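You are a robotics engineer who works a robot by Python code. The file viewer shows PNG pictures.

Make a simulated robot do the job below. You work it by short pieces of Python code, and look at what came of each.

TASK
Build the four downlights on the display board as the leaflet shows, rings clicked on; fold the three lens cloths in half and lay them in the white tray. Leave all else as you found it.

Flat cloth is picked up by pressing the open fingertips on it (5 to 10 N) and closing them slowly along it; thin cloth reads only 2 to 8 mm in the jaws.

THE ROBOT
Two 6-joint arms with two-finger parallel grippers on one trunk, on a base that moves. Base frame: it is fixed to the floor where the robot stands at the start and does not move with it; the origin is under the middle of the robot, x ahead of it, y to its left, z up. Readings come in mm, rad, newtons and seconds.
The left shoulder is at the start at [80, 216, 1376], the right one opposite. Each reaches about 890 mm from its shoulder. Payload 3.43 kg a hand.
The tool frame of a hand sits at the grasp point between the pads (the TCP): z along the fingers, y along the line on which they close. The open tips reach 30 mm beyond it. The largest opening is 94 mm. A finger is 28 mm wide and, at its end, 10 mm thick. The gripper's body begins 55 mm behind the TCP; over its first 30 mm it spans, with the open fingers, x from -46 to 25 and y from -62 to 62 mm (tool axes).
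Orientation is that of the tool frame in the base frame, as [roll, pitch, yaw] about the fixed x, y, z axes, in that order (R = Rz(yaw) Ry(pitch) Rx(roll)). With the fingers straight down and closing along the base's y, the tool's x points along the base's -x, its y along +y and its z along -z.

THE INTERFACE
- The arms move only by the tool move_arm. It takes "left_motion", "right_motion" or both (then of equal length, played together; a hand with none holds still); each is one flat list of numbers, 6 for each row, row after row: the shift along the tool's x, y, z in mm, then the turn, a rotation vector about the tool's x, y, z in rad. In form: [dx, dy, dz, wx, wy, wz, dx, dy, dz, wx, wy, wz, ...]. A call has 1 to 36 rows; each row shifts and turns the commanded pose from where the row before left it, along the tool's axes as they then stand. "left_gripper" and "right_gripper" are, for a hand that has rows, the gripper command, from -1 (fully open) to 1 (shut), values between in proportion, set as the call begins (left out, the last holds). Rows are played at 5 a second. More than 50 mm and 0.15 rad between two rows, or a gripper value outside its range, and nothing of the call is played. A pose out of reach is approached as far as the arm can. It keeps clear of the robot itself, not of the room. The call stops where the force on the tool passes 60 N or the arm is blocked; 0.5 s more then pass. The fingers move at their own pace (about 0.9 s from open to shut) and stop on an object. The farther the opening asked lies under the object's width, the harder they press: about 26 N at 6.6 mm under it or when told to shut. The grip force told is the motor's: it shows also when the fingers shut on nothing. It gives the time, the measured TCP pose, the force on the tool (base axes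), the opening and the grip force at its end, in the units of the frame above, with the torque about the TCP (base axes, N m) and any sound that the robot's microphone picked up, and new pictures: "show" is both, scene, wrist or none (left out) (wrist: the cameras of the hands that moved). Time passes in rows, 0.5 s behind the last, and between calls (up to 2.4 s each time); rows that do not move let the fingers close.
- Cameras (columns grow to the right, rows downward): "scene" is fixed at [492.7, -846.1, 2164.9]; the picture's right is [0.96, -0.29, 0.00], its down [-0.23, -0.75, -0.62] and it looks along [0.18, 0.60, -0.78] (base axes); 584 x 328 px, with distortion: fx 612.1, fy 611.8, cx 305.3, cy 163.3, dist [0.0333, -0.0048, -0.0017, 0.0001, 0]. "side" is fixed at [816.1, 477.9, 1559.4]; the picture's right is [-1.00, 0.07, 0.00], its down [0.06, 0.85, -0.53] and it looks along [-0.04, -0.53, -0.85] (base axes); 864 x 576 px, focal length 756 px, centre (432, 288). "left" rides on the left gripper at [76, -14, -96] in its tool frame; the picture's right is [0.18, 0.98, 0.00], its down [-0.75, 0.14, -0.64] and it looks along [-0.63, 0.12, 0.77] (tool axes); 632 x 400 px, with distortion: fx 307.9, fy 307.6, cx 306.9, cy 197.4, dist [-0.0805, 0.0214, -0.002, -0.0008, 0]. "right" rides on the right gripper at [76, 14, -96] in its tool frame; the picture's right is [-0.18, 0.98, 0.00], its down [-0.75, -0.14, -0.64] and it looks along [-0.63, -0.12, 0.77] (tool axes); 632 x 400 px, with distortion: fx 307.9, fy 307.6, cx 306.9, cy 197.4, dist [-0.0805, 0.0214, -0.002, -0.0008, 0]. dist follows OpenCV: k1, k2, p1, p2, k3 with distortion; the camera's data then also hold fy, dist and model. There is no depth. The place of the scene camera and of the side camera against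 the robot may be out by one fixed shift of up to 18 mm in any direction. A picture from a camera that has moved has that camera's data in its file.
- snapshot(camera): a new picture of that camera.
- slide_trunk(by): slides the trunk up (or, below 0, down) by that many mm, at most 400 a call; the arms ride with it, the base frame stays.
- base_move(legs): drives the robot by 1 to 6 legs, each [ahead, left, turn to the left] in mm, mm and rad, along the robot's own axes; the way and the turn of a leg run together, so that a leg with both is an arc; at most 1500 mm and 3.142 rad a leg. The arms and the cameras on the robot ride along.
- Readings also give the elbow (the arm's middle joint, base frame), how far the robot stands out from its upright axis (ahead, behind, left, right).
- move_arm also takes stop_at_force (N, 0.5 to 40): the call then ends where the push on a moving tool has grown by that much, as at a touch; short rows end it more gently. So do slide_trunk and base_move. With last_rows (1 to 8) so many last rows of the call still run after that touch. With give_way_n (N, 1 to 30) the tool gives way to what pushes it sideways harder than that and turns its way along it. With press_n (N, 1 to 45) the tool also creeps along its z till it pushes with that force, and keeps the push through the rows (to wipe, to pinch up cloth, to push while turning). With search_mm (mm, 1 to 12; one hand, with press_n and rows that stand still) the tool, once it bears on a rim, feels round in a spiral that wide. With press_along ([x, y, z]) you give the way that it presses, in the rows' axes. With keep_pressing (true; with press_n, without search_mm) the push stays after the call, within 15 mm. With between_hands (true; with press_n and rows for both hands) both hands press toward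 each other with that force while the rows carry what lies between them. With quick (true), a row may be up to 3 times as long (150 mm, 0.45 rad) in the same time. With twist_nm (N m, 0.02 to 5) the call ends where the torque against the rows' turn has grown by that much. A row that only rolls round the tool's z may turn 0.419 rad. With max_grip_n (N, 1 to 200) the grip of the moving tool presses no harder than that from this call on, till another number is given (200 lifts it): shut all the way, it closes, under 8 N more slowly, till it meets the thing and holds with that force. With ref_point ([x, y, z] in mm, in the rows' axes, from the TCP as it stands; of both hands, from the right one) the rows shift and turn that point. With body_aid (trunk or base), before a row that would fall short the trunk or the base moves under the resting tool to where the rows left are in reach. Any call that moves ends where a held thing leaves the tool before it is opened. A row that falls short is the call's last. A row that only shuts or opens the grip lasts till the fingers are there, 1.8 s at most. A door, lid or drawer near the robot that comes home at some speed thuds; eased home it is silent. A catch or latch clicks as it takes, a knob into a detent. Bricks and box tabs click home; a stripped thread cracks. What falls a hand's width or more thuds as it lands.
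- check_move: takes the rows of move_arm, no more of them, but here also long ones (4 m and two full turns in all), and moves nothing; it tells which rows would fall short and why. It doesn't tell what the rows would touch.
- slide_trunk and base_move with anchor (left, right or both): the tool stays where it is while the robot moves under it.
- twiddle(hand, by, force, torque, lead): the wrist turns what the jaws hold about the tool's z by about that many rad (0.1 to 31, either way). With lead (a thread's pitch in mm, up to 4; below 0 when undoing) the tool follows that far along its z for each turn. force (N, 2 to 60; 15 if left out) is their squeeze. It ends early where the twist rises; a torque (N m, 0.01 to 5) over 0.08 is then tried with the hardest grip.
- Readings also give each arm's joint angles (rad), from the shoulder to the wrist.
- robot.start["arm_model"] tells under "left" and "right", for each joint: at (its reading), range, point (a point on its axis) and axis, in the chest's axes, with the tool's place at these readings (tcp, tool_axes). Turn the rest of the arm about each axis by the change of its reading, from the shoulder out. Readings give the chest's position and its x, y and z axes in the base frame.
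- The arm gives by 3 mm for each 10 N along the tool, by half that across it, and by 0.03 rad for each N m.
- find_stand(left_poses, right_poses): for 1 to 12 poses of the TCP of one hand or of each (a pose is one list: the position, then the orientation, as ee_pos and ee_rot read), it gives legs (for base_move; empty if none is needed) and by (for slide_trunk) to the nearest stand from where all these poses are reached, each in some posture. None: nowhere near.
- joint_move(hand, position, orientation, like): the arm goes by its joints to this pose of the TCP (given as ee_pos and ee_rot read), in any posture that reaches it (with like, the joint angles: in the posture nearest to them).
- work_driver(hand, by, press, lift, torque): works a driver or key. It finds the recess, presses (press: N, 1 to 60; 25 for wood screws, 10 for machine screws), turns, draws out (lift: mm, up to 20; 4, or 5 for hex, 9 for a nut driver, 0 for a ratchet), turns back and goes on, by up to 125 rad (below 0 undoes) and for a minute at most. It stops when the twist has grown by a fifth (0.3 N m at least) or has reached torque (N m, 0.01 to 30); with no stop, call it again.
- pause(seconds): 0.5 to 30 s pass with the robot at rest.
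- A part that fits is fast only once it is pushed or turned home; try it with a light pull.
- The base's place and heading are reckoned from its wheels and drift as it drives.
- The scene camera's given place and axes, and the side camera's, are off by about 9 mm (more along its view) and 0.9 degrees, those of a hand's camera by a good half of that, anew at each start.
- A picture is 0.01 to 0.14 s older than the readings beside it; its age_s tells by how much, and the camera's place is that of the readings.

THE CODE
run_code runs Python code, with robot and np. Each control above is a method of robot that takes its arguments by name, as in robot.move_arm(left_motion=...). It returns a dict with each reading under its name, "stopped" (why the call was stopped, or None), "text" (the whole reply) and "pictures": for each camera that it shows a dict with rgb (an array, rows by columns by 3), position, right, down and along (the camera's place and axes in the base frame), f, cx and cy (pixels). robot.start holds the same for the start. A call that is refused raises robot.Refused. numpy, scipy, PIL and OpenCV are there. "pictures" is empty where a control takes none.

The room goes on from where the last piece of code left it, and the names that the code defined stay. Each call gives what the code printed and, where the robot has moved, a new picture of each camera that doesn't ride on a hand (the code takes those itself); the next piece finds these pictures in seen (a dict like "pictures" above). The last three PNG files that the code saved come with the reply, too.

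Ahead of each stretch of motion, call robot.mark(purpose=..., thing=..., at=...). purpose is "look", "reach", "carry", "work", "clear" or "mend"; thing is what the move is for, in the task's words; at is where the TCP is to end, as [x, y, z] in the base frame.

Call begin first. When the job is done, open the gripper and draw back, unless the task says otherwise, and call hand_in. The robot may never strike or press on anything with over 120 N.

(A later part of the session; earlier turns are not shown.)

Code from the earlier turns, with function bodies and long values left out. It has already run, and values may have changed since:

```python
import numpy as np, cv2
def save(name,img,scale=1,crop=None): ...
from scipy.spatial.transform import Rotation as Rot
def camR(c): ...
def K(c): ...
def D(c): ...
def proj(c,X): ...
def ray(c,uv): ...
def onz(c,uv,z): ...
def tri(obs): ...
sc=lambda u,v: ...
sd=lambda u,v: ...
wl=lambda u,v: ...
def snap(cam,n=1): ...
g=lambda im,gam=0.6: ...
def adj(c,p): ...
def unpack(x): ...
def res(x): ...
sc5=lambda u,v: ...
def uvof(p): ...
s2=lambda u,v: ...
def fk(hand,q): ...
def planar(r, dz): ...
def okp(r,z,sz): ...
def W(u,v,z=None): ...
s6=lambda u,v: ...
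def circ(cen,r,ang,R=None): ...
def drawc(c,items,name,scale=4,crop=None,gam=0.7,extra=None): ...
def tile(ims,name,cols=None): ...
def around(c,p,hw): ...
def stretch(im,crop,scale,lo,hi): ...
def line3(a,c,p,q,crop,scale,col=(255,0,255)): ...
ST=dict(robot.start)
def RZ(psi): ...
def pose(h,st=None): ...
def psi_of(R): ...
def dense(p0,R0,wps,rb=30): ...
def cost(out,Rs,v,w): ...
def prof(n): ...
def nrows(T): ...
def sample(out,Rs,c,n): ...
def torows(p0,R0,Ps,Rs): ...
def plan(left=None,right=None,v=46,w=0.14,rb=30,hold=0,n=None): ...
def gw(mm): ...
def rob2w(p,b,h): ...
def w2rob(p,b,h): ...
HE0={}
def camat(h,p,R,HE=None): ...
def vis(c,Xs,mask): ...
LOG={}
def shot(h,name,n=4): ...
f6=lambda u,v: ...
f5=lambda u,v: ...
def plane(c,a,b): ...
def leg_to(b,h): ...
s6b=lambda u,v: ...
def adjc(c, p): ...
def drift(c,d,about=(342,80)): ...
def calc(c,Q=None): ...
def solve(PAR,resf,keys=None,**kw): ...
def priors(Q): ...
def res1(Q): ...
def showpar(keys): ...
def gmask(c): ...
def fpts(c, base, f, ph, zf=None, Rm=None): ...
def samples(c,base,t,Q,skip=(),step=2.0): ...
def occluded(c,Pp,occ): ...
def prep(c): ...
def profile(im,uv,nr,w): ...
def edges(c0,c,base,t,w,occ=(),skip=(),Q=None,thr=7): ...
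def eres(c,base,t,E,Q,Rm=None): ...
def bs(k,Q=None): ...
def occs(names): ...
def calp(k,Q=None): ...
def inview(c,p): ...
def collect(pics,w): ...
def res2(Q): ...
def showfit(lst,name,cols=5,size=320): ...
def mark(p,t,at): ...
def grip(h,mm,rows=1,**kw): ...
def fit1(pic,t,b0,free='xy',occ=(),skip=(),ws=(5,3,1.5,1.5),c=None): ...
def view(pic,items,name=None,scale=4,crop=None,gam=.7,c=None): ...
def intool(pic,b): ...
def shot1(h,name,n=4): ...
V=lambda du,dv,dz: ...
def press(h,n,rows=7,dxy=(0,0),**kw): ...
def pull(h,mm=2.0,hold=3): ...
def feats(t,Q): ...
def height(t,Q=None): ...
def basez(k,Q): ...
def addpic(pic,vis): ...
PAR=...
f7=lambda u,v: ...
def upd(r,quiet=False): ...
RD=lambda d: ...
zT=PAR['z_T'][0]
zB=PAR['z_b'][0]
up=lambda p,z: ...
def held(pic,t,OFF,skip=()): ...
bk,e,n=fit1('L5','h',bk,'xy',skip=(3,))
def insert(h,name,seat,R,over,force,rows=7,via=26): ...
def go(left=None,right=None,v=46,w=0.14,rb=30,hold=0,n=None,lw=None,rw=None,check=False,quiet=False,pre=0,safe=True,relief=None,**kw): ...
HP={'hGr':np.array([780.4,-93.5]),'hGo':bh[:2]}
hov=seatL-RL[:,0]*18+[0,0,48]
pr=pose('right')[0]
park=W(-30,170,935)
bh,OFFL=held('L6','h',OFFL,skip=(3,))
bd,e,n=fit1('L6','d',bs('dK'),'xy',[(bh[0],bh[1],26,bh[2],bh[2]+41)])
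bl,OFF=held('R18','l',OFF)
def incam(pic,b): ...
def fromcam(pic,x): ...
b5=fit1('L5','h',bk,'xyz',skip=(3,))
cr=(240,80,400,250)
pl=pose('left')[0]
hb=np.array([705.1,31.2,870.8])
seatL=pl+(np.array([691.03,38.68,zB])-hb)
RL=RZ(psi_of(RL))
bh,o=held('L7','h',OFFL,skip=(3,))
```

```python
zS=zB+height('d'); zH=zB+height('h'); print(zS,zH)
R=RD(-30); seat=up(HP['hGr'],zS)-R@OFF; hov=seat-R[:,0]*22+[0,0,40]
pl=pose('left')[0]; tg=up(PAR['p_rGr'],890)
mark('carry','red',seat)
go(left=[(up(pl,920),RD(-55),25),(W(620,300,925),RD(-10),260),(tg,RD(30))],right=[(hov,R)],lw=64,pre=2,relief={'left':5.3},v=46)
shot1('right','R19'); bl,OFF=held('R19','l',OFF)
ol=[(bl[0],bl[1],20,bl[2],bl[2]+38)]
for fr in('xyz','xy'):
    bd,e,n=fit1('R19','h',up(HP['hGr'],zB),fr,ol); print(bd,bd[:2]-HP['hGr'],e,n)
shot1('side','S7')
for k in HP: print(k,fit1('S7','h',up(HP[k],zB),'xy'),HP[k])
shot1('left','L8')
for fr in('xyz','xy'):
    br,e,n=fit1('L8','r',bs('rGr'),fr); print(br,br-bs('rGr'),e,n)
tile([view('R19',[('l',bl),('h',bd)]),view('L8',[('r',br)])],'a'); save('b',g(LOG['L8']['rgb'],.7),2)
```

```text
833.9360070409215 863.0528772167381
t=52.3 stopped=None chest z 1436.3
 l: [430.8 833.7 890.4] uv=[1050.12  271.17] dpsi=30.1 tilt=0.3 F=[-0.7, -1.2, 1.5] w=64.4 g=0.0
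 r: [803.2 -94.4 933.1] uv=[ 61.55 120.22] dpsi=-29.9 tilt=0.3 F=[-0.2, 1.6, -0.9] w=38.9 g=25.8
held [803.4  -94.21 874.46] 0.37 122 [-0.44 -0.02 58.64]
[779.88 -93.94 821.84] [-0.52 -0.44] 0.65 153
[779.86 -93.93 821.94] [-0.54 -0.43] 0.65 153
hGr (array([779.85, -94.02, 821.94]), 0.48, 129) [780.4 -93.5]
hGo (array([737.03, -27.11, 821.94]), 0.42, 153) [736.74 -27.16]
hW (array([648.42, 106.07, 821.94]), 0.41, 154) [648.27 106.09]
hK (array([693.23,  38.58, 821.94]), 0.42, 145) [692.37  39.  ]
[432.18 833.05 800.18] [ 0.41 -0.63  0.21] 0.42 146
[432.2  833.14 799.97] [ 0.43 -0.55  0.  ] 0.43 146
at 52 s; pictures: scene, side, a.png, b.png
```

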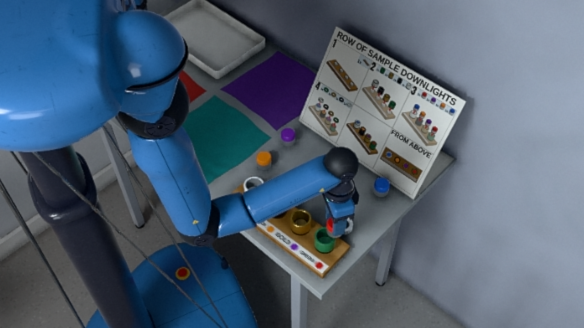

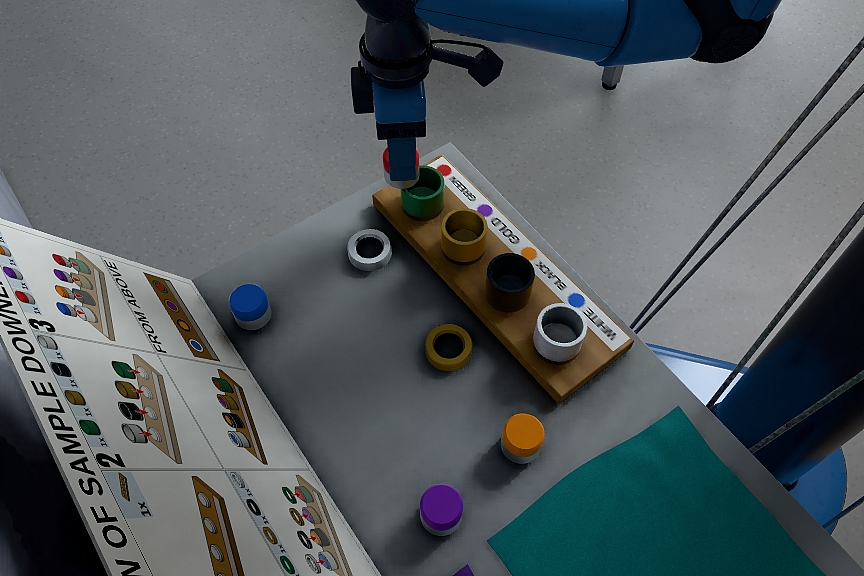

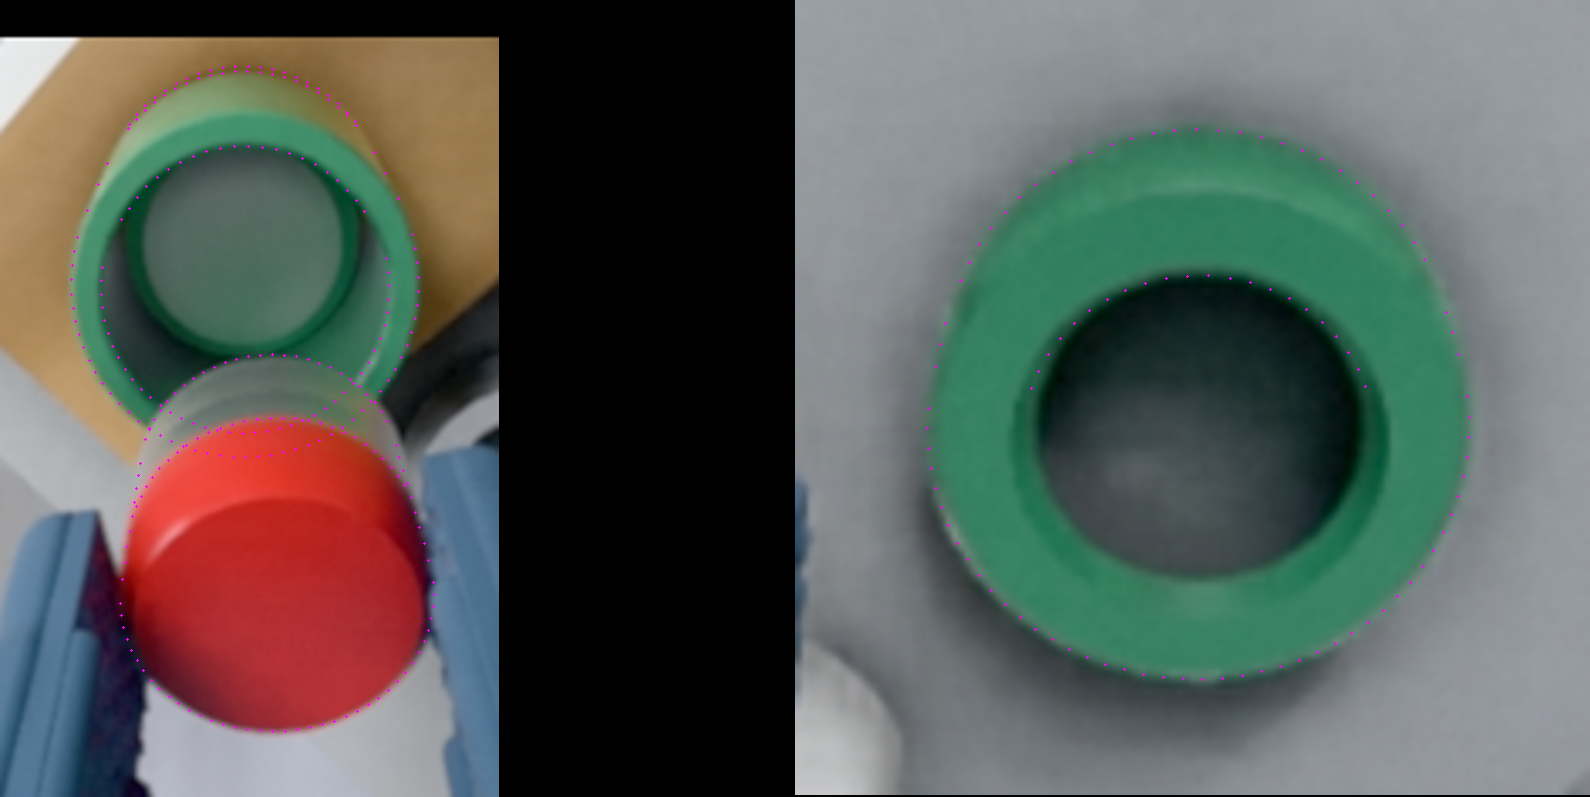

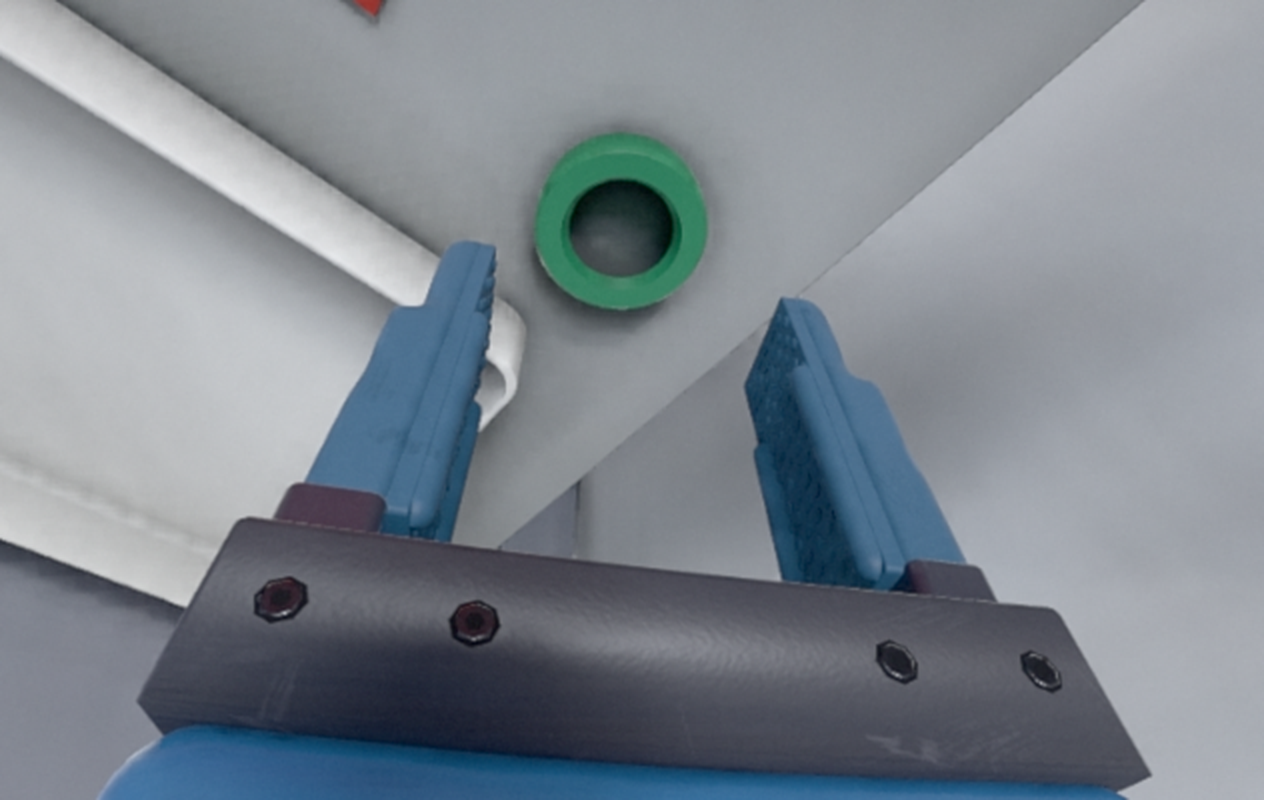

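```python
HP['hGr']=bd[:2]; PAR['p_rGr']=br[:2]
HP['hK']=np.array([693.0,38.7]); HP['hGo']=np.array([736.9,-27.1]); HP['hW']=np.array([648.35,106.1])
def lamp_in(name,seat,R,left=None):
    mark('carry',name,seat)
    go(right=[(seat+[0,0,40],R,10),(seat+[0,0,32],R)],left=left,v=16,quiet=left is None)
    p=pose('right')[0]; print('err',p-seat)
    if np.hypot(*(p-seat)[:2])>1.4: raise RuntimeError('off')
    d=pose('right')[1].T@(seat-[0,0,2.0]-p); n=7; rows=[]
    for i in range(n): rows+=[float(d[0]*(i==0)),float(d[1]*(i==0)),float(d[2]/n),0.,0.,0.]
    r=upd(robot.move_arm(right_motion=rows,stop_at_force=7)); print('vs seat',pose('right')[0]-seat); return r
seat=up(bd,zS)-R@np.array([-0.42,0,58.9])
tg=up(br,zT+33)
lamp_in('red',seat,R,left=[(tg,RD(30))])
shot1('right','R20'); bl,o=held('R20','l',OFF,skip=(2,3))
shot1('left','L9'); br,e,n=fit1('L9','r',br,'xyz'); print(br,intool('L9',br),e,n)
save('a',g(LOG['R20']['rgb'],.8),2); view('L9',[('r',br)],'b');
```

```text
t=53.9 stopped=None chest z 1436.3
 l: [431.9 832.9 832.3] uv=[1048.87  271.71] dpsi=29.9 tilt=0.3 F=[0.9, -0.6, 1.2] w=64.4 g=0.1
 r: [779.1 -93.5 924.6] uv=[74.57 99.93] dpsi=-29.9 tilt=0.3 F=[0.1, 0.6, 1.7] w=38.9 g=25.9
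err [-0.34  0.43 31.76]
t=55.6 stopped=None chest z 1436.5
 l: [431.4 832.8 832.3] uv=[1049.04  271.23] dpsi=29.9 tilt=0.3 F=[0.3, -1.3, 0.9] w=64.4 g=0.0
 r: [779.9 -93.9 894.1] uv=[ 73.82 100.41] dpsi=-29.9 tilt=0.4 F=[-0.9, -0.7, 5.9] w=38.9 g=26.1
vs seat [0.46 0.03 1.26]
held [780.31 -93.67 835.45] 0.56 76 [-0.01  0.25 58.65]
[431.7  832.61 800.27] [-0.11 -0.47 32.03] 0.43 194
at 56 s; pictures: scene, side, a.png, b.png
```

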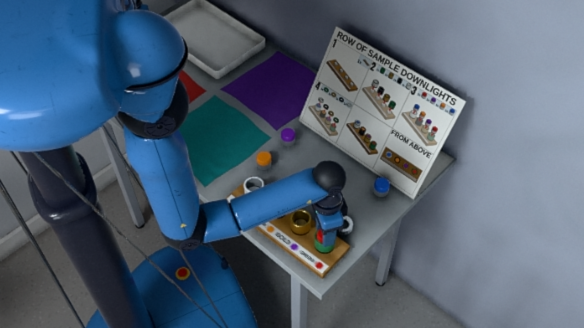

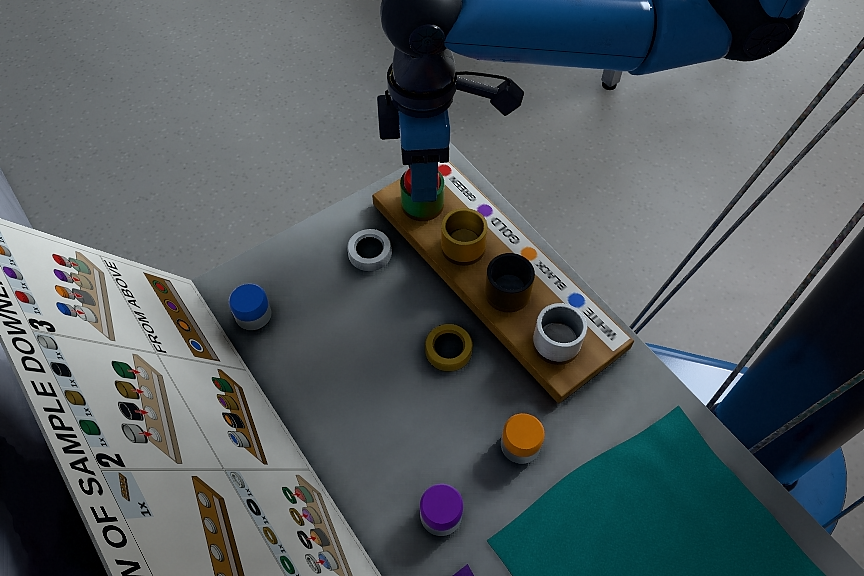

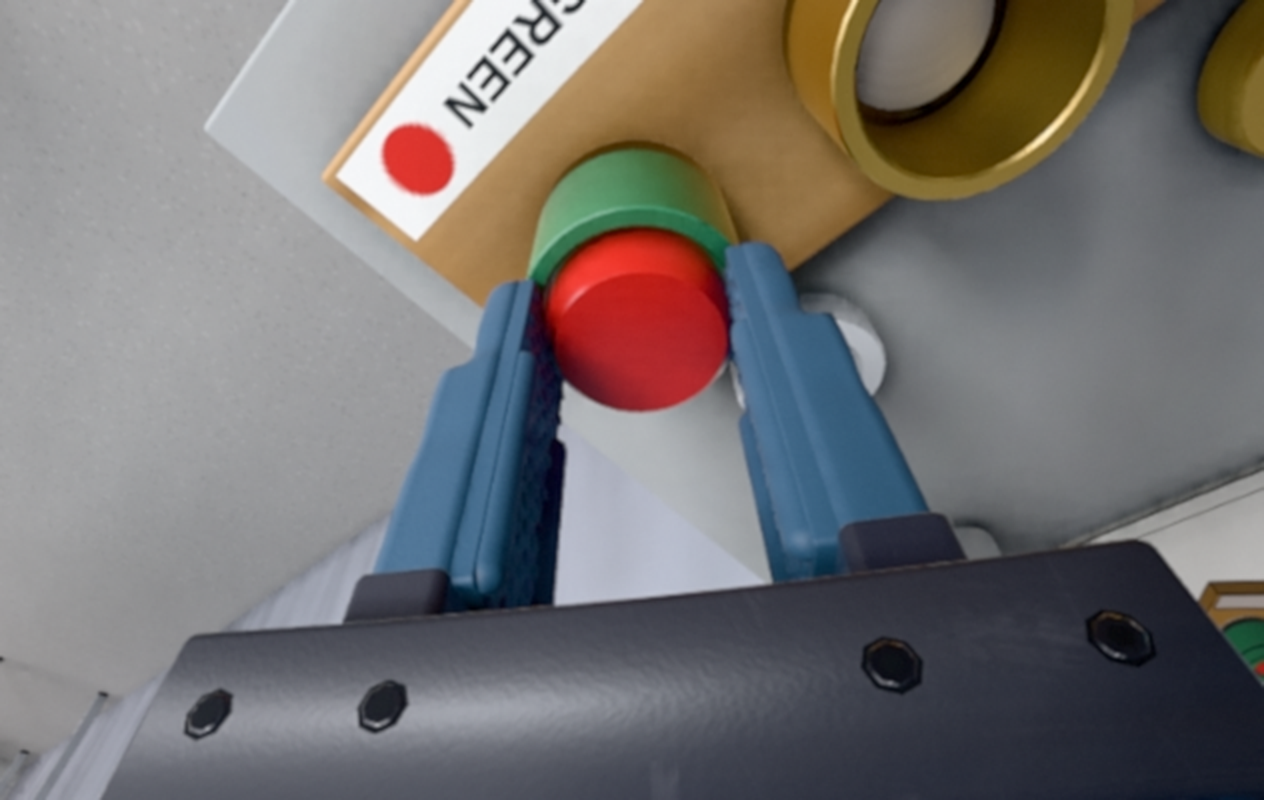

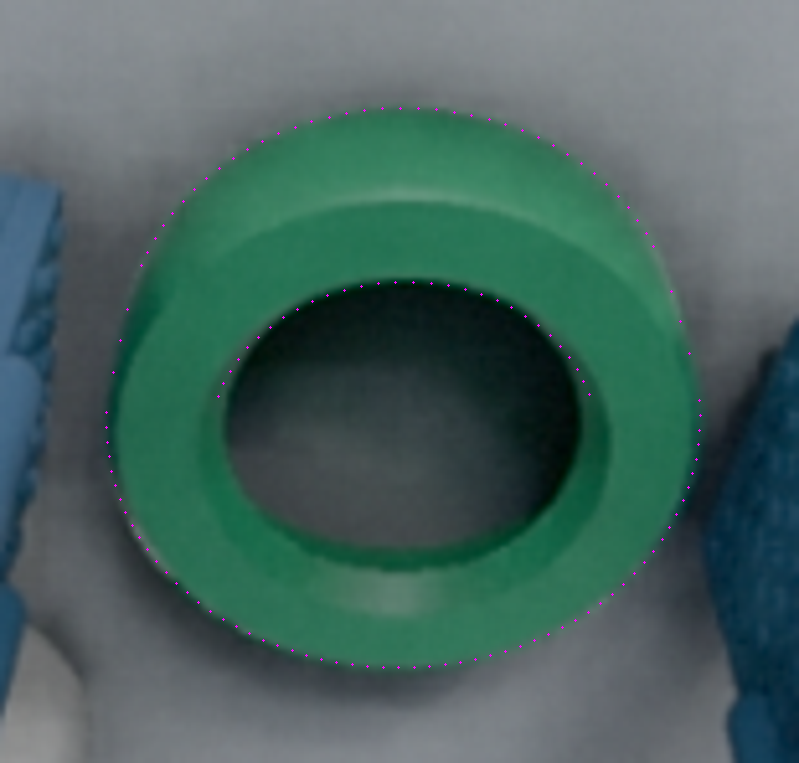

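```python
zL=zT+59.3
def fetch_lamp(k,hk,dp_pick,dp_place,n0,relief=2.3,extra=None):
    p,R0=pose('right'); tg=up(PAR['p_'+k],zL)
    mark('reach',k,tg)
    wps=[(up(p,922),RZ(psi_of(R0)),15),(up(tg,905),None,32),(tg,RD(dp_pick))]
    if extra:
        n=len(plan(right=wps,v=44)['right_motion'])//6+2
        go(right=wps,rw=54,pre=2,relief={'right':relief},v=44,left_motion=[0.]*6*n,**extra)
    else: go(right=wps,rw=54,pre=2,relief={'right':relief},v=44)
    e_=pose('right')[0]-tg; print(e_); assert np.linalg.norm(e_)<4
    grip('right',0); assert 37<ST['right_gripper_width']<42
    a='R%d'%n0; shot1('right',a); b,e,n=fit1(a,'l',bs(k),'xy'); OFF=intool(a,b); print(OFF,e,n)
    R=RD(dp_place); seat=up(HP[hk],zS)-R@OFF; hov=seat-R[:,0]*22+[0,0,42]; p=pose('right')[0]
    mark('carry',k,seat)
    go(right=[(up(p,hov[2]+3),None,45),(hov,R)],v=44)
    a='R%d'%(n0+1); shot1('right',a); bl,OFF2=held(a,'l',OFF)
    bd,e,n=fit1(a,'h',up(HP[hk],zB),'xy',[(bl[0],bl[1],20,bl[2],bl[2]+38)],skip=(3,) if hk=='hK' else ()); print(bd,bd[:2]-HP[hk],e,n)
    view(a,[('l',bl),('h',bd)],'a',gam=.6)
    return OFF,OFF2,bd,R
OFF,OFF2,bd,R=fetch_lamp('purple','hGo',0,0,21,extra=dict(left_gripper=1.0))
shot1('left','L10'); br,e,n=fit1('L10','r',br,'xyz'); print(br,intool('L10',br),e,n); CAML=incam('L10',br)
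```

```text
t=58.8 stopped=None chest z 1436.3
 l: [432.3 832.5 832.3] uv=[1048.32  271.86] dpsi=29.9 tilt=0.2 F=[-0.7, 1.7, 0.8] w=51.2 g=25.7
 r: [786.2 275.6 858.1] uv=[388.84 293.62] dpsi=0.1 tilt=0.1 F=[-1.1, -0.4, 0.4] w=54.1 g=0.2
[-1.15 -0.54 -1.17]
t=60.0 stopped=None chest z 1436.3
 l: [432.3 832.6 832.1] uv=[1048.41  271.91] dpsi=29.9 tilt=0.2 F=[-0.8, 1.7, 0.7] w=51.2 g=25.9
 r: [786.7 276.2 858.4] uv=[389.11 294.36] dpsi=0.1 tilt=0.2 F=[-0.6, 0.2, -0.6] w=39.3 g=26.4
[-1.15  0.07 58.43] 0.56 126
t=62.4 stopped=None chest z 1436.3
 l: [432.2 832.5 832.2] uv=[1048.37  271.77] dpsi=30.1 tilt=0.2 F=[-0.6, 1.8, 0.8] w=51.2 g=25.6
 r: [754.3 -17.7 933.8] uv=[152.46 117.09] dpsi=0.0 tilt=0.1 F=[-0.1, -0.1, 0.0] w=39.3 g=25.9
held [754.53 -17.45 876.69] 0.57 127 [-0.21  0.01 57.11]
[736.76 -26.96 821.94] [-0.14  0.14] 0.48 173
[431.63 832.11 800.94] [ 0.56  0.19 31.26] 0.44 150
at 62 s; pictures: scene, side, a.png
```

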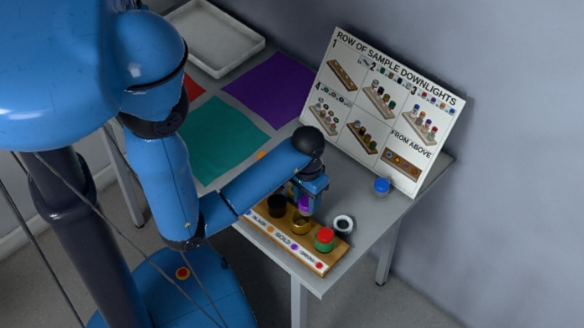

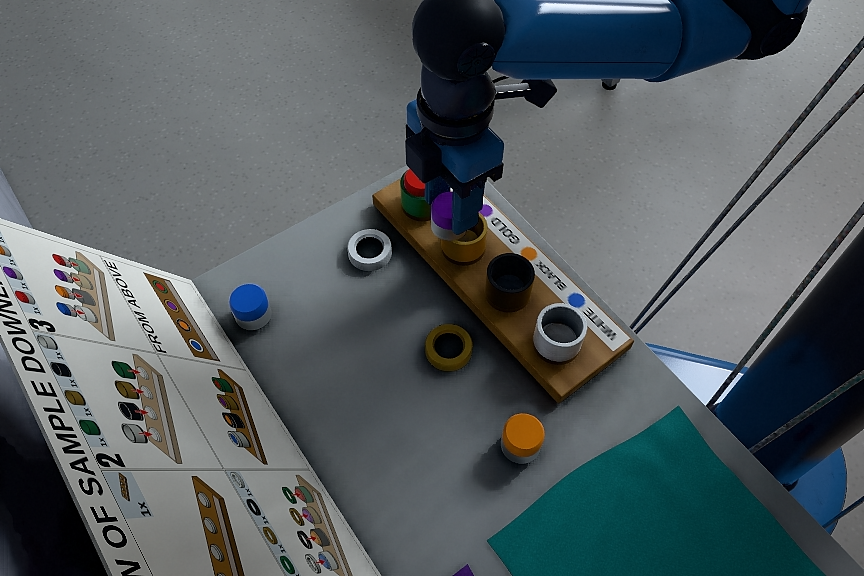

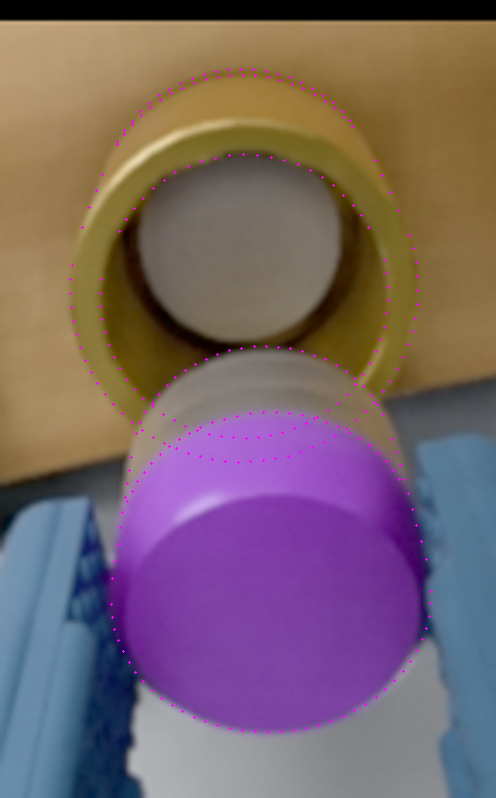

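```python
def lamp_seat(OFF,OFF2,bd,R):
    s=up(bd,zS)-R@(0.7*OFF+0.3*OFF2); s[2]=max(s[2],893.5); return s
HP['hGo']=bd[:2]
seat=lamp_seat(OFF,OFF2,bd,R); lamp_in('purple',seat,R)
assert abs(pose('right')[0][2]-seat[2])<2.5
shot1('right','R23'); save('b',g(LOG['R23']['rgb'],.8),1.5)
OFF,OFF2,bd,R=fetch_lamp('orange','hK',0,0,24,relief=3)
```

```text
err [ 0.67  0.74 31.2 ]
t=65.2 stopped=None chest z 1436.5
 l: [432.  832.5 832.2] uv=[1048.47  271.6 ] dpsi=29.9 tilt=0.2 F=[-0.5, 2.0, 0.8] w=51.2 g=26.4
 r: [735.5 -28.2 894.1] uv=[152.97  95.56] dpsi=0.0 tilt=0.0 F=[0.2, -3.2, 7.0] w=39.3 g=26.0
vs seat [-0.53 -0.76  0.6 ]
t=67.8 stopped=None chest z 1436.3
 l: [432.2 832.5 832.2] uv=[1048.37  271.77] dpsi=30.1 tilt=0.2 F=[-0.4, 0.6, 2.1] w=51.2 g=25.6
 r: [700.4 211.4 860.9] uv=[377.16 187.1 ] dpsi=0.1 tilt=0.3 F=[-0.8, 0.4, 0.7] w=54.1 g=0.0
[0.41 1.11 1.63]
t=69.1 stopped=None chest z 1436.3
 l: [432.2 832.6 832.1] uv=[1048.46  271.82] dpsi=29.9 tilt=0.2 F=[-0.4, 0.7, 2.0] w=51.2 g=25.7
 r: [700.6 211.3 860.6] uv=[376.97 187.22] dpsi=0.1 tilt=0.3 F=[-1.1, 0.8, 0.3] w=39.3 g=25.9
[ 0.29 -0.16 60.64] 0.52 126
t=71.0 stopped=None chest z 1436.3
 l: [432.2 832.6 832.1] uv=[1048.46  271.82] dpsi=30.1 tilt=0.2 F=[-0.5, 0.6, 2.1] w=51.2 g=26.0
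 r: [711.3  49.1 936.4] uv=[231.84 114.  ] dpsi=0.0 tilt=0.2 F=[0.9, 0.4, -0.4] w=39.3 g=25.8
held [710.79  48.62 876.29] 0.59 128 [ 0.92 -0.25 60.1 ]
[693.06  38.66 821.94] [ 0.06 -0.04] 0.39 119
at 71 s; pictures: scene, side, b.png, a.png
```

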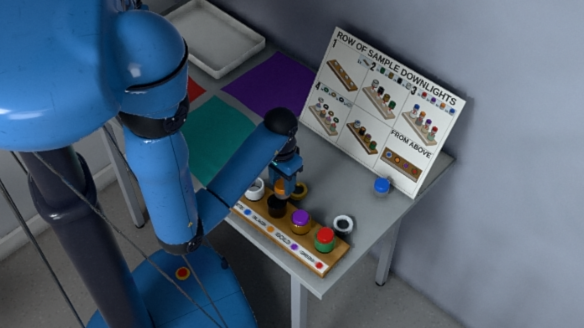

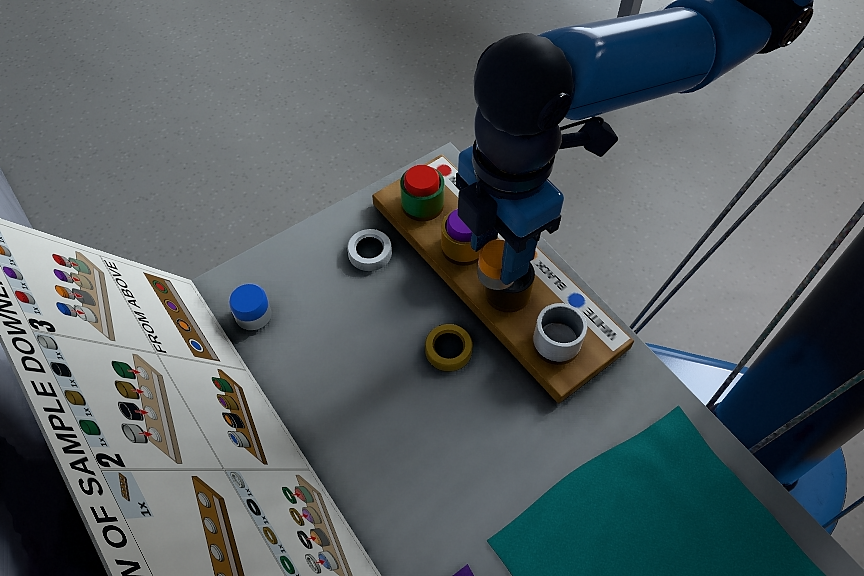

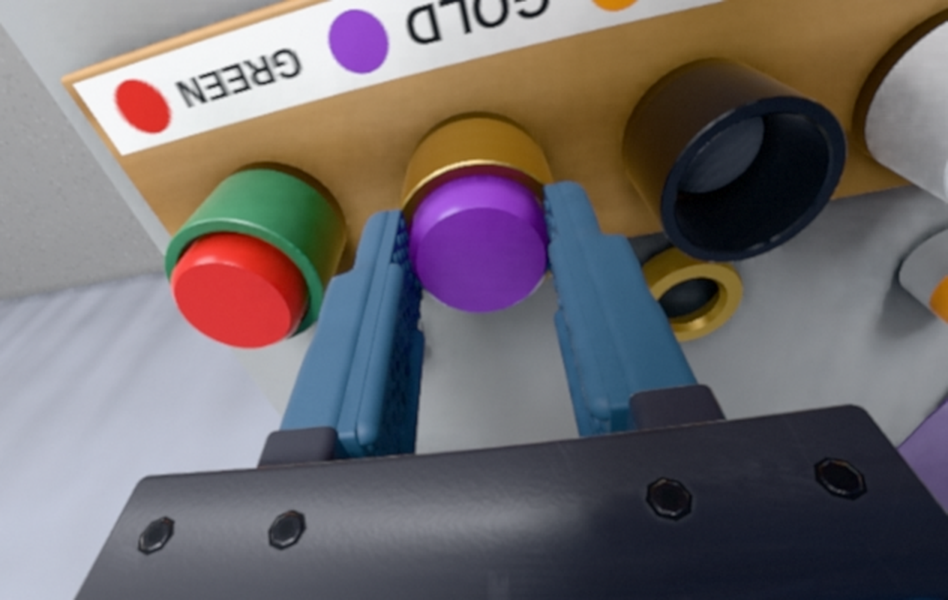

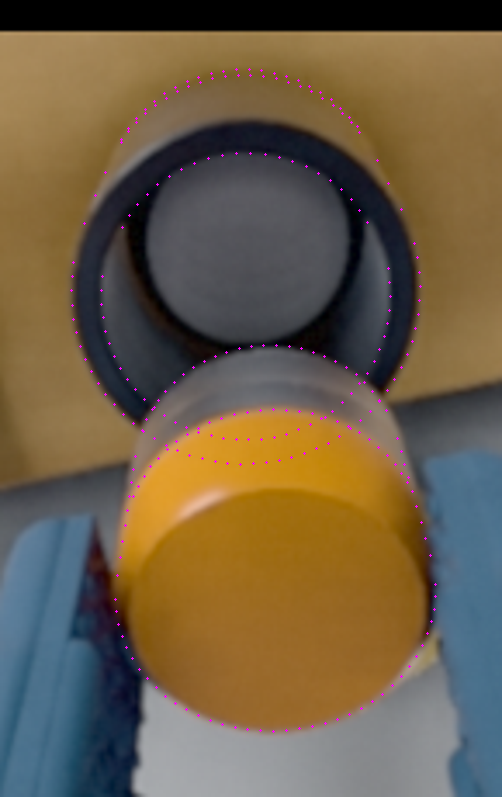

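```python
HP['hK']=bd[:2]
seat=lamp_seat(OFF,OFF2,bd,R); lamp_in('orange',seat,R)
assert abs(pose('right')[0][2]-seat[2])<2.5
shot1('right','R26'); save('b',g(LOG['R26']['rgb'],.8),1.5)
OFF,OFF2,bd,R=fetch_lamp('blue','hW',0,0,27,relief=2.3)
```

```text
err [ 0.32  0.23 32.09]
t=74.2 stopped=stopped in row 7 (right hand): the force on the tool changed by as much as was asked; the commanded pose now lies on the row's line, as far along as the tool got chest z 1436.3
 l: [432.2 832.6 832.1] uv=[1048.46  271.82] dpsi=29.9 tilt=0.2 F=[-0.6, 0.5, 1.6] w=51.2 g=25.7
 r: [692.4  39.2 894.6] uv=[232.92  92.7 ] dpsi=0.0 tilt=0.1 F=[-1.6, 0.0, 1.9] w=39.3 g=26.4
  stopped in row 7 (right hand): the force on the tool changed by as much as was asked; the commanded pose now lies on the row's line, as far along as the tool got
vs seat [-0.98  0.13  0.19]
t=76.9 stopped=None chest z 1436.3
 l: [432.2 832.6 832.2] uv=[1048.46  271.82] dpsi=29.9 tilt=0.2 F=[-0.3, -0.3, 1.0] w=51.2 g=25.6
 r: [982.   34.2 861.3] uv=[ 81.44 339.57] dpsi=-0.4 tilt=0.4 F=[0.4, 0.4, 0.4] w=54.1 g=0.1
[ 0.93 -1.54  2.03]
t=78.5 stopped=None chest z 1436.3
 l: [432.2 832.6 832.1] uv=[1048.46  271.82] dpsi=29.9 tilt=0.2 F=[-0.3, -0.3, 0.9] w=51.2 g=25.9
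 r: [981.2  34.3 860.7] uv=[ 81.93 338.93] dpsi=-0.3 tilt=0.5 F=[-0.8, -0.4, 1.0] w=39.3 g=25.8
[-1.2   0.39 60.73] 0.7 122
t=81.1 stopped=None chest z 1436.3
 l: [432.2 832.6 832.2] uv=[1048.46  271.82] dpsi=29.9 tilt=0.2 F=[-0.1, -0.4, 1.0] w=51.2 g=25.4
 r: [666.  115.8 937.5] uv=[312.31 108.89] dpsi=0.0 tilt=0.1 F=[0.9, -0.8, -0.9] w=39.3 g=26.1
held [666.56 116.24 877.3 ] 0.54 118 [-0.83 -0.   60.2 ]
[648.42 106.41 821.94] [0.07 0.31] 0.7 170
at 81 s; pictures: scene, side, b.png, a.png
```

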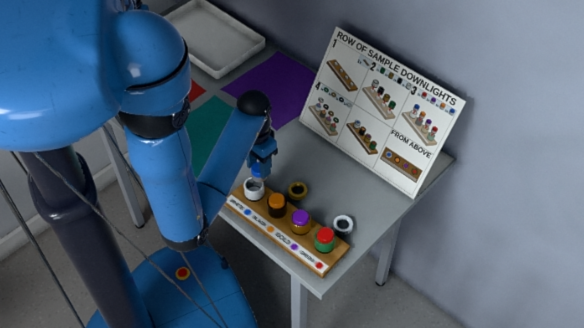

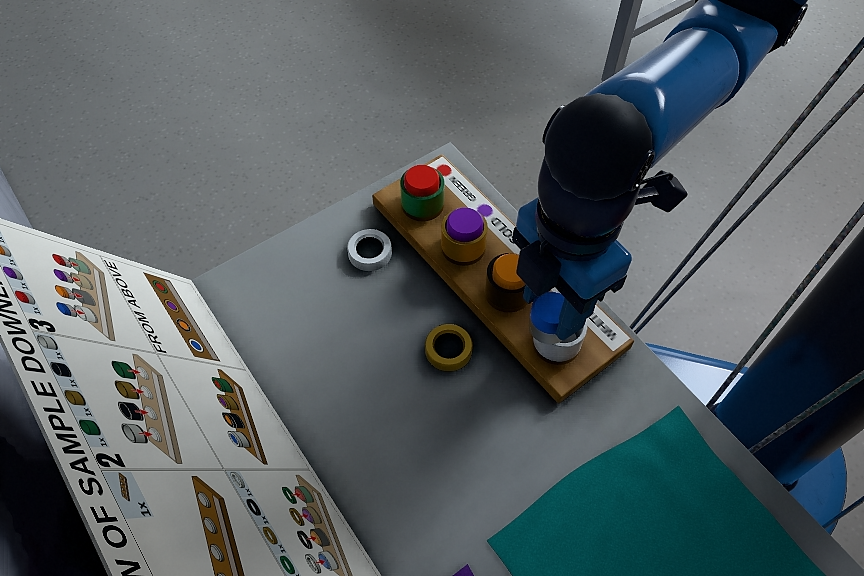

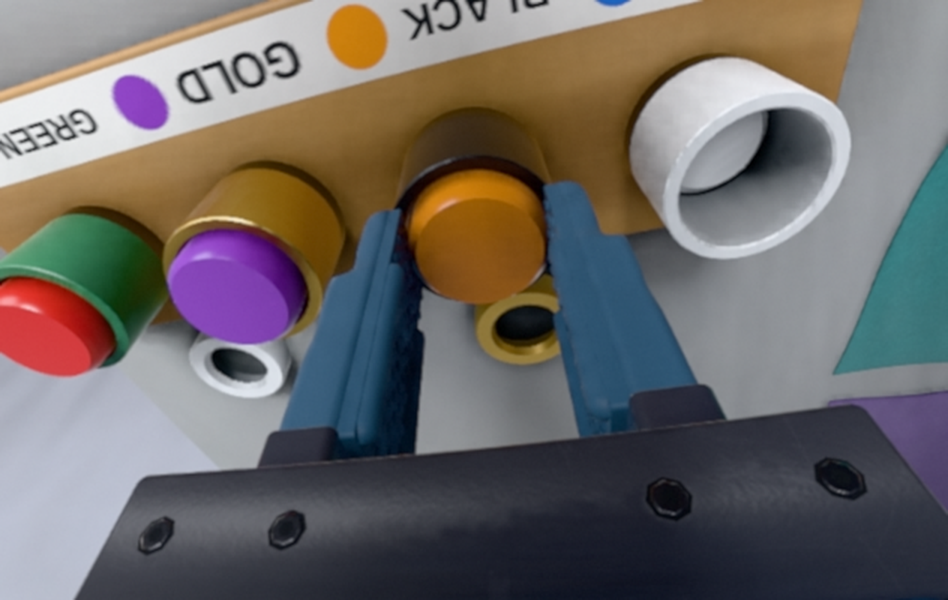

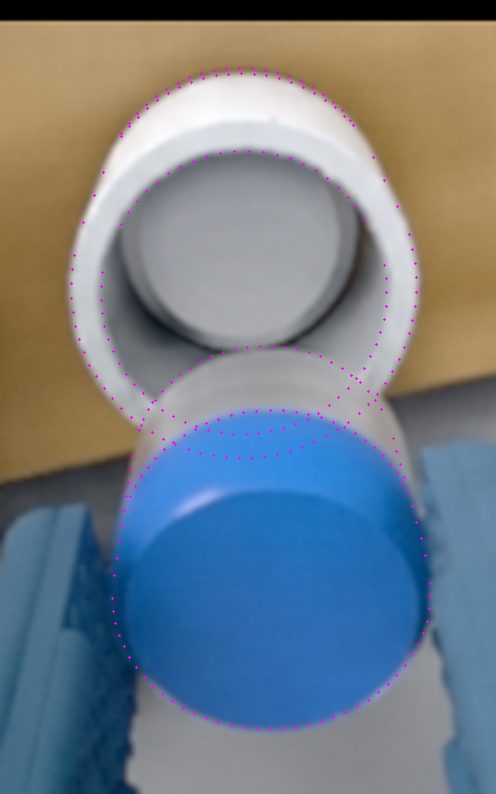

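```python
HP['hW']=bd[:2]
seat=lamp_seat(OFF,OFF2,bd,R); r=lamp_in('blue',seat,R)
assert abs(pose('right')[0][2]-seat[2])<2.5
rel=0 if r['stopped'] else max(0,r['right_wrist_force'][2]/2.6)
LAMP={'hGr':'red','hGo':'purple','hK':'orange','hW':'blue'}
def fetch_ring(k,hk,n0,relief,zup=922,dp=0):
    p,R0=pose('right'); tg=up(PAR['p_'+k],zT+33.3)
    mark('reach',k,tg)
    go(right=[(up(p,zup),RZ(psi_of(R0)),12),(up(tg,zup-4),None,40),(tg,RD(dp))],rw=65,pre=2,relief={'right':relief},v=40)
    e_=pose('right')[0]-tg; print(e_); assert np.linalg.norm(e_)<4
    grip('right',0); assert 48<ST['right_gripper_width']<54
    a='R%d'%n0; shot1('right',a); b,e,n=fit1(a,'r',bs(k),'xy'); OFF=intool(a,b); print(OFF,e,n)
    R=RD(dp); seat=up(HP[hk],zH)-R@OFF; hov=seat-R[:,0]*26+[0,0,28]; p=pose('right')[0]
    mark('carry',k,seat)
    go(right=[(up(p,hov[2]+2),None,40),(hov,R)],v=42)
    a='R%d'%(n0+1); shot1('right',a); bl,OFF2=held(a,'r',OFF)
    o=[(bl[0],bl[1],26,bl[2],bl[2]+14.4)]
    bl2,e,n=fit1(a,'l',up(HP[hk],zS),'xy',o,skip=(1,2,3)); print('lamp',bl2,bl2[:2]-HP[hk],e,n)
    bd,e,n=fit1(a,'h',up(HP[hk],zB),'xy',o+[(bl2[0],bl2[1],18,zH,zH+9)],skip=(1,2)); print('housing',bd,bd[:2]-HP[hk],e,n)
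    view(a,[('r',bl),('h',bd),('l',bl2)],'a',gam=.7)
    return OFF,OFF2,bd,bl2,R
OFF,OFF2,bd,bl2,R=fetch_ring('rGo','hGo',29,rel)
shot1('side','S8')
for k in ('hGr','hW','hK'): print(k,fit1('S8','l',up(HP[k],zS),'xyz',skip=(1,2)))
```

```text
err [ 0.88 -0.22 31.89]
t=84.4 stopped=stopped in row 7 (right hand): the force on the tool changed by as much as was asked; the commanded pose now lies on the row's line, as far along as the tool got chest z 1436.3
 l: [432.2 832.6 832.2] uv=[1048.46  271.82] dpsi=29.9 tilt=0.2 F=[-0.2, -0.6, 0.9] w=51.2 g=26.6
 r: [647.1 105.5 894.8] uv=[313.04  87.38] dpsi=0.0 tilt=0.1 F=[-1.3, -1.2, 1.4] w=39.3 g=25.4
  stopped in row 7 (right hand): the force on the tool changed by as much as was asked; the commanded pose now lies on the row's line, as far along as the tool got
vs seat [-0.52 -0.12  0.29]
t=86.8 stopped=None chest z 1436.3
 l: [432.2 832.5 832.1] uv=[1048.37  271.77] dpsi=29.9 tilt=0.2 F=[0.0, -1.2, 0.6] w=51.2 g=25.7
 r: [765.1  95.6 833.8] uv=[244.55 183.97] dpsi=0.1 tilt=0.2 F=[-0.7, -0.8, 1.5] w=65.3 g=0.1
[0.93 0.61 0.53]
t=88.0 stopped=None chest z 1436.3
 l: [432.2 832.6 832.2] uv=[1048.46  271.82] dpsi=29.9 tilt=0.2 F=[0.0, -1.2, 0.5] w=51.2 g=25.9
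 r: [765.2  95.6 833.5] uv=[244.5  184.06] dpsi=0.1 tilt=0.1 F=[-1.3, -0.5, 1.3] w=51.2 g=26.1
[ 1.32  0.08 33.53] 0.41 155
t=89.8 stopped=None chest z 1436.3
 l: [432.2 832.6 832.2] uv=[1048.46  271.82] dpsi=30.1 tilt=0.2 F=[-0.1, -1.2, 0.6] w=51.2 g=25.9
 r: [759.6 -13.8 924.8] uv=[153.12 123.64] dpsi=0.1 tilt=0.1 F=[0.7, -0.2, 0.2] w=51.2 g=25.9
held [758.79 -14.25 890.75] 0.5 161 [ 0.99 -0.03 34.05]
lamp [738.87 -26.41 833.94] [2.11 0.55] 1.04 15
housing [737.32 -26.91 821.94] [0.56 0.04] 0.45 118
hGr (array([787.18,  -8.39, 931.84]), 0.65, 22)
hW (array([659.42, 130.86, 876.42]), 0.48, 38)
hK (array([696.79,  54.56, 858.01]), 0.66, 40)
at 90 s; pictures: scene, side, a.png
```

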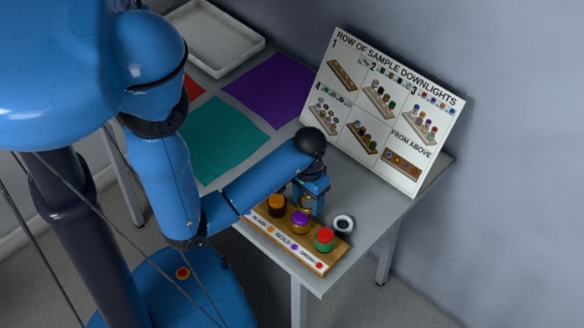

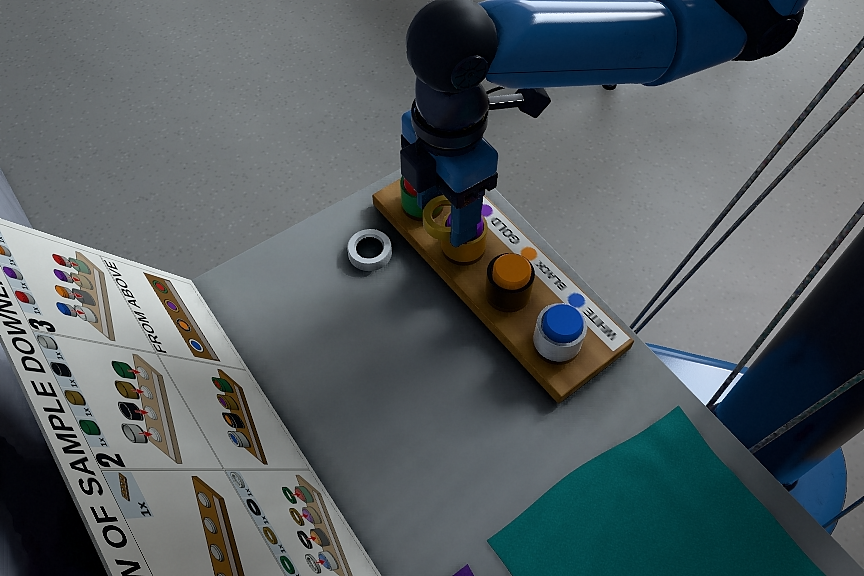

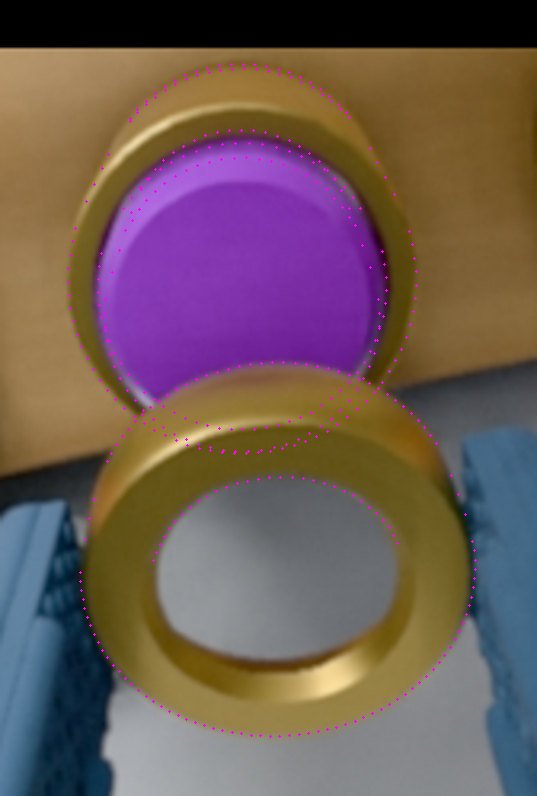

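```python
HP['hGo']=np.array([737.2,-26.9])
seat=up(HP['hGo'],zH)-R@(0.5*OFF+0.5*OFF2)
r=insert('right','rGo',seat,R,12,20,rows=9,via=24); print(r['text'][-700:])
shot1('right','R31'); bl,o=held('R31','r',OFF2)
save('a',g(LOG['R31']['rgb'],.8),2.5)
```

```text
err [ 0.09 -0.17 11.56]
t=93.2 stopped=None chest z 1436.4
 l: [431.2 832.6 832.2] uv=[1048.97  270.96] dpsi=30.1 tilt=0.1 F=[0.0, -1.9, -0.3] w=51.2 g=25.8
 r: [738.5 -26.2 895.5] uv=[153.17  99.16] dpsi=0.0 tilt=0.3 F=[-2.0, -1.7, 18.3] w=51.2 g=25.6
vs seat [ 0.29  0.13 -1.34]
]
left_elbow: [405.0, 534.0, 1150.0]
right_ee_pos: [738.5, -26.2, 895.5]
right_ee_rot: [-3.14, 0.005, -2.608]
right_wrist_force: [-2.0, -1.7, 18.3]
right_mean force: [-2.14, -1.26, 14.38]
right_ft_torque: [-0.21, 0.0, -0.19]
right_gripper_width: 51.2
right_grip_force: 25.6
right_joint angles: [-0.122, -0.18, 0.0, 1.95, 0.0, -1.768, -0.229]
right_elbow: [435.0, -122.0, 1073.0]
right joints allow a turn about the tool's z of: [3.142, -2.793]
trunk travel left (down, up): [-768.0, 72.0]
robot x, y, heading: [341.6, 80.4, 0.178]
stands out: [420.0, 340.0, 770.0, 350.0]
chest position: [342.5, 84.3, 1436.4]
chest axes: [[0.9836, 0.1804, 0.0014], [-0.1804, 0.9836, -0.0005], [-0.0015, 0.0002, 1.0]]
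held [736.91 -27.25 865.34] 0.56 166 [ 2.05 -0.05 30.15]
at 93 s; pictures: scene, side, a.png
```

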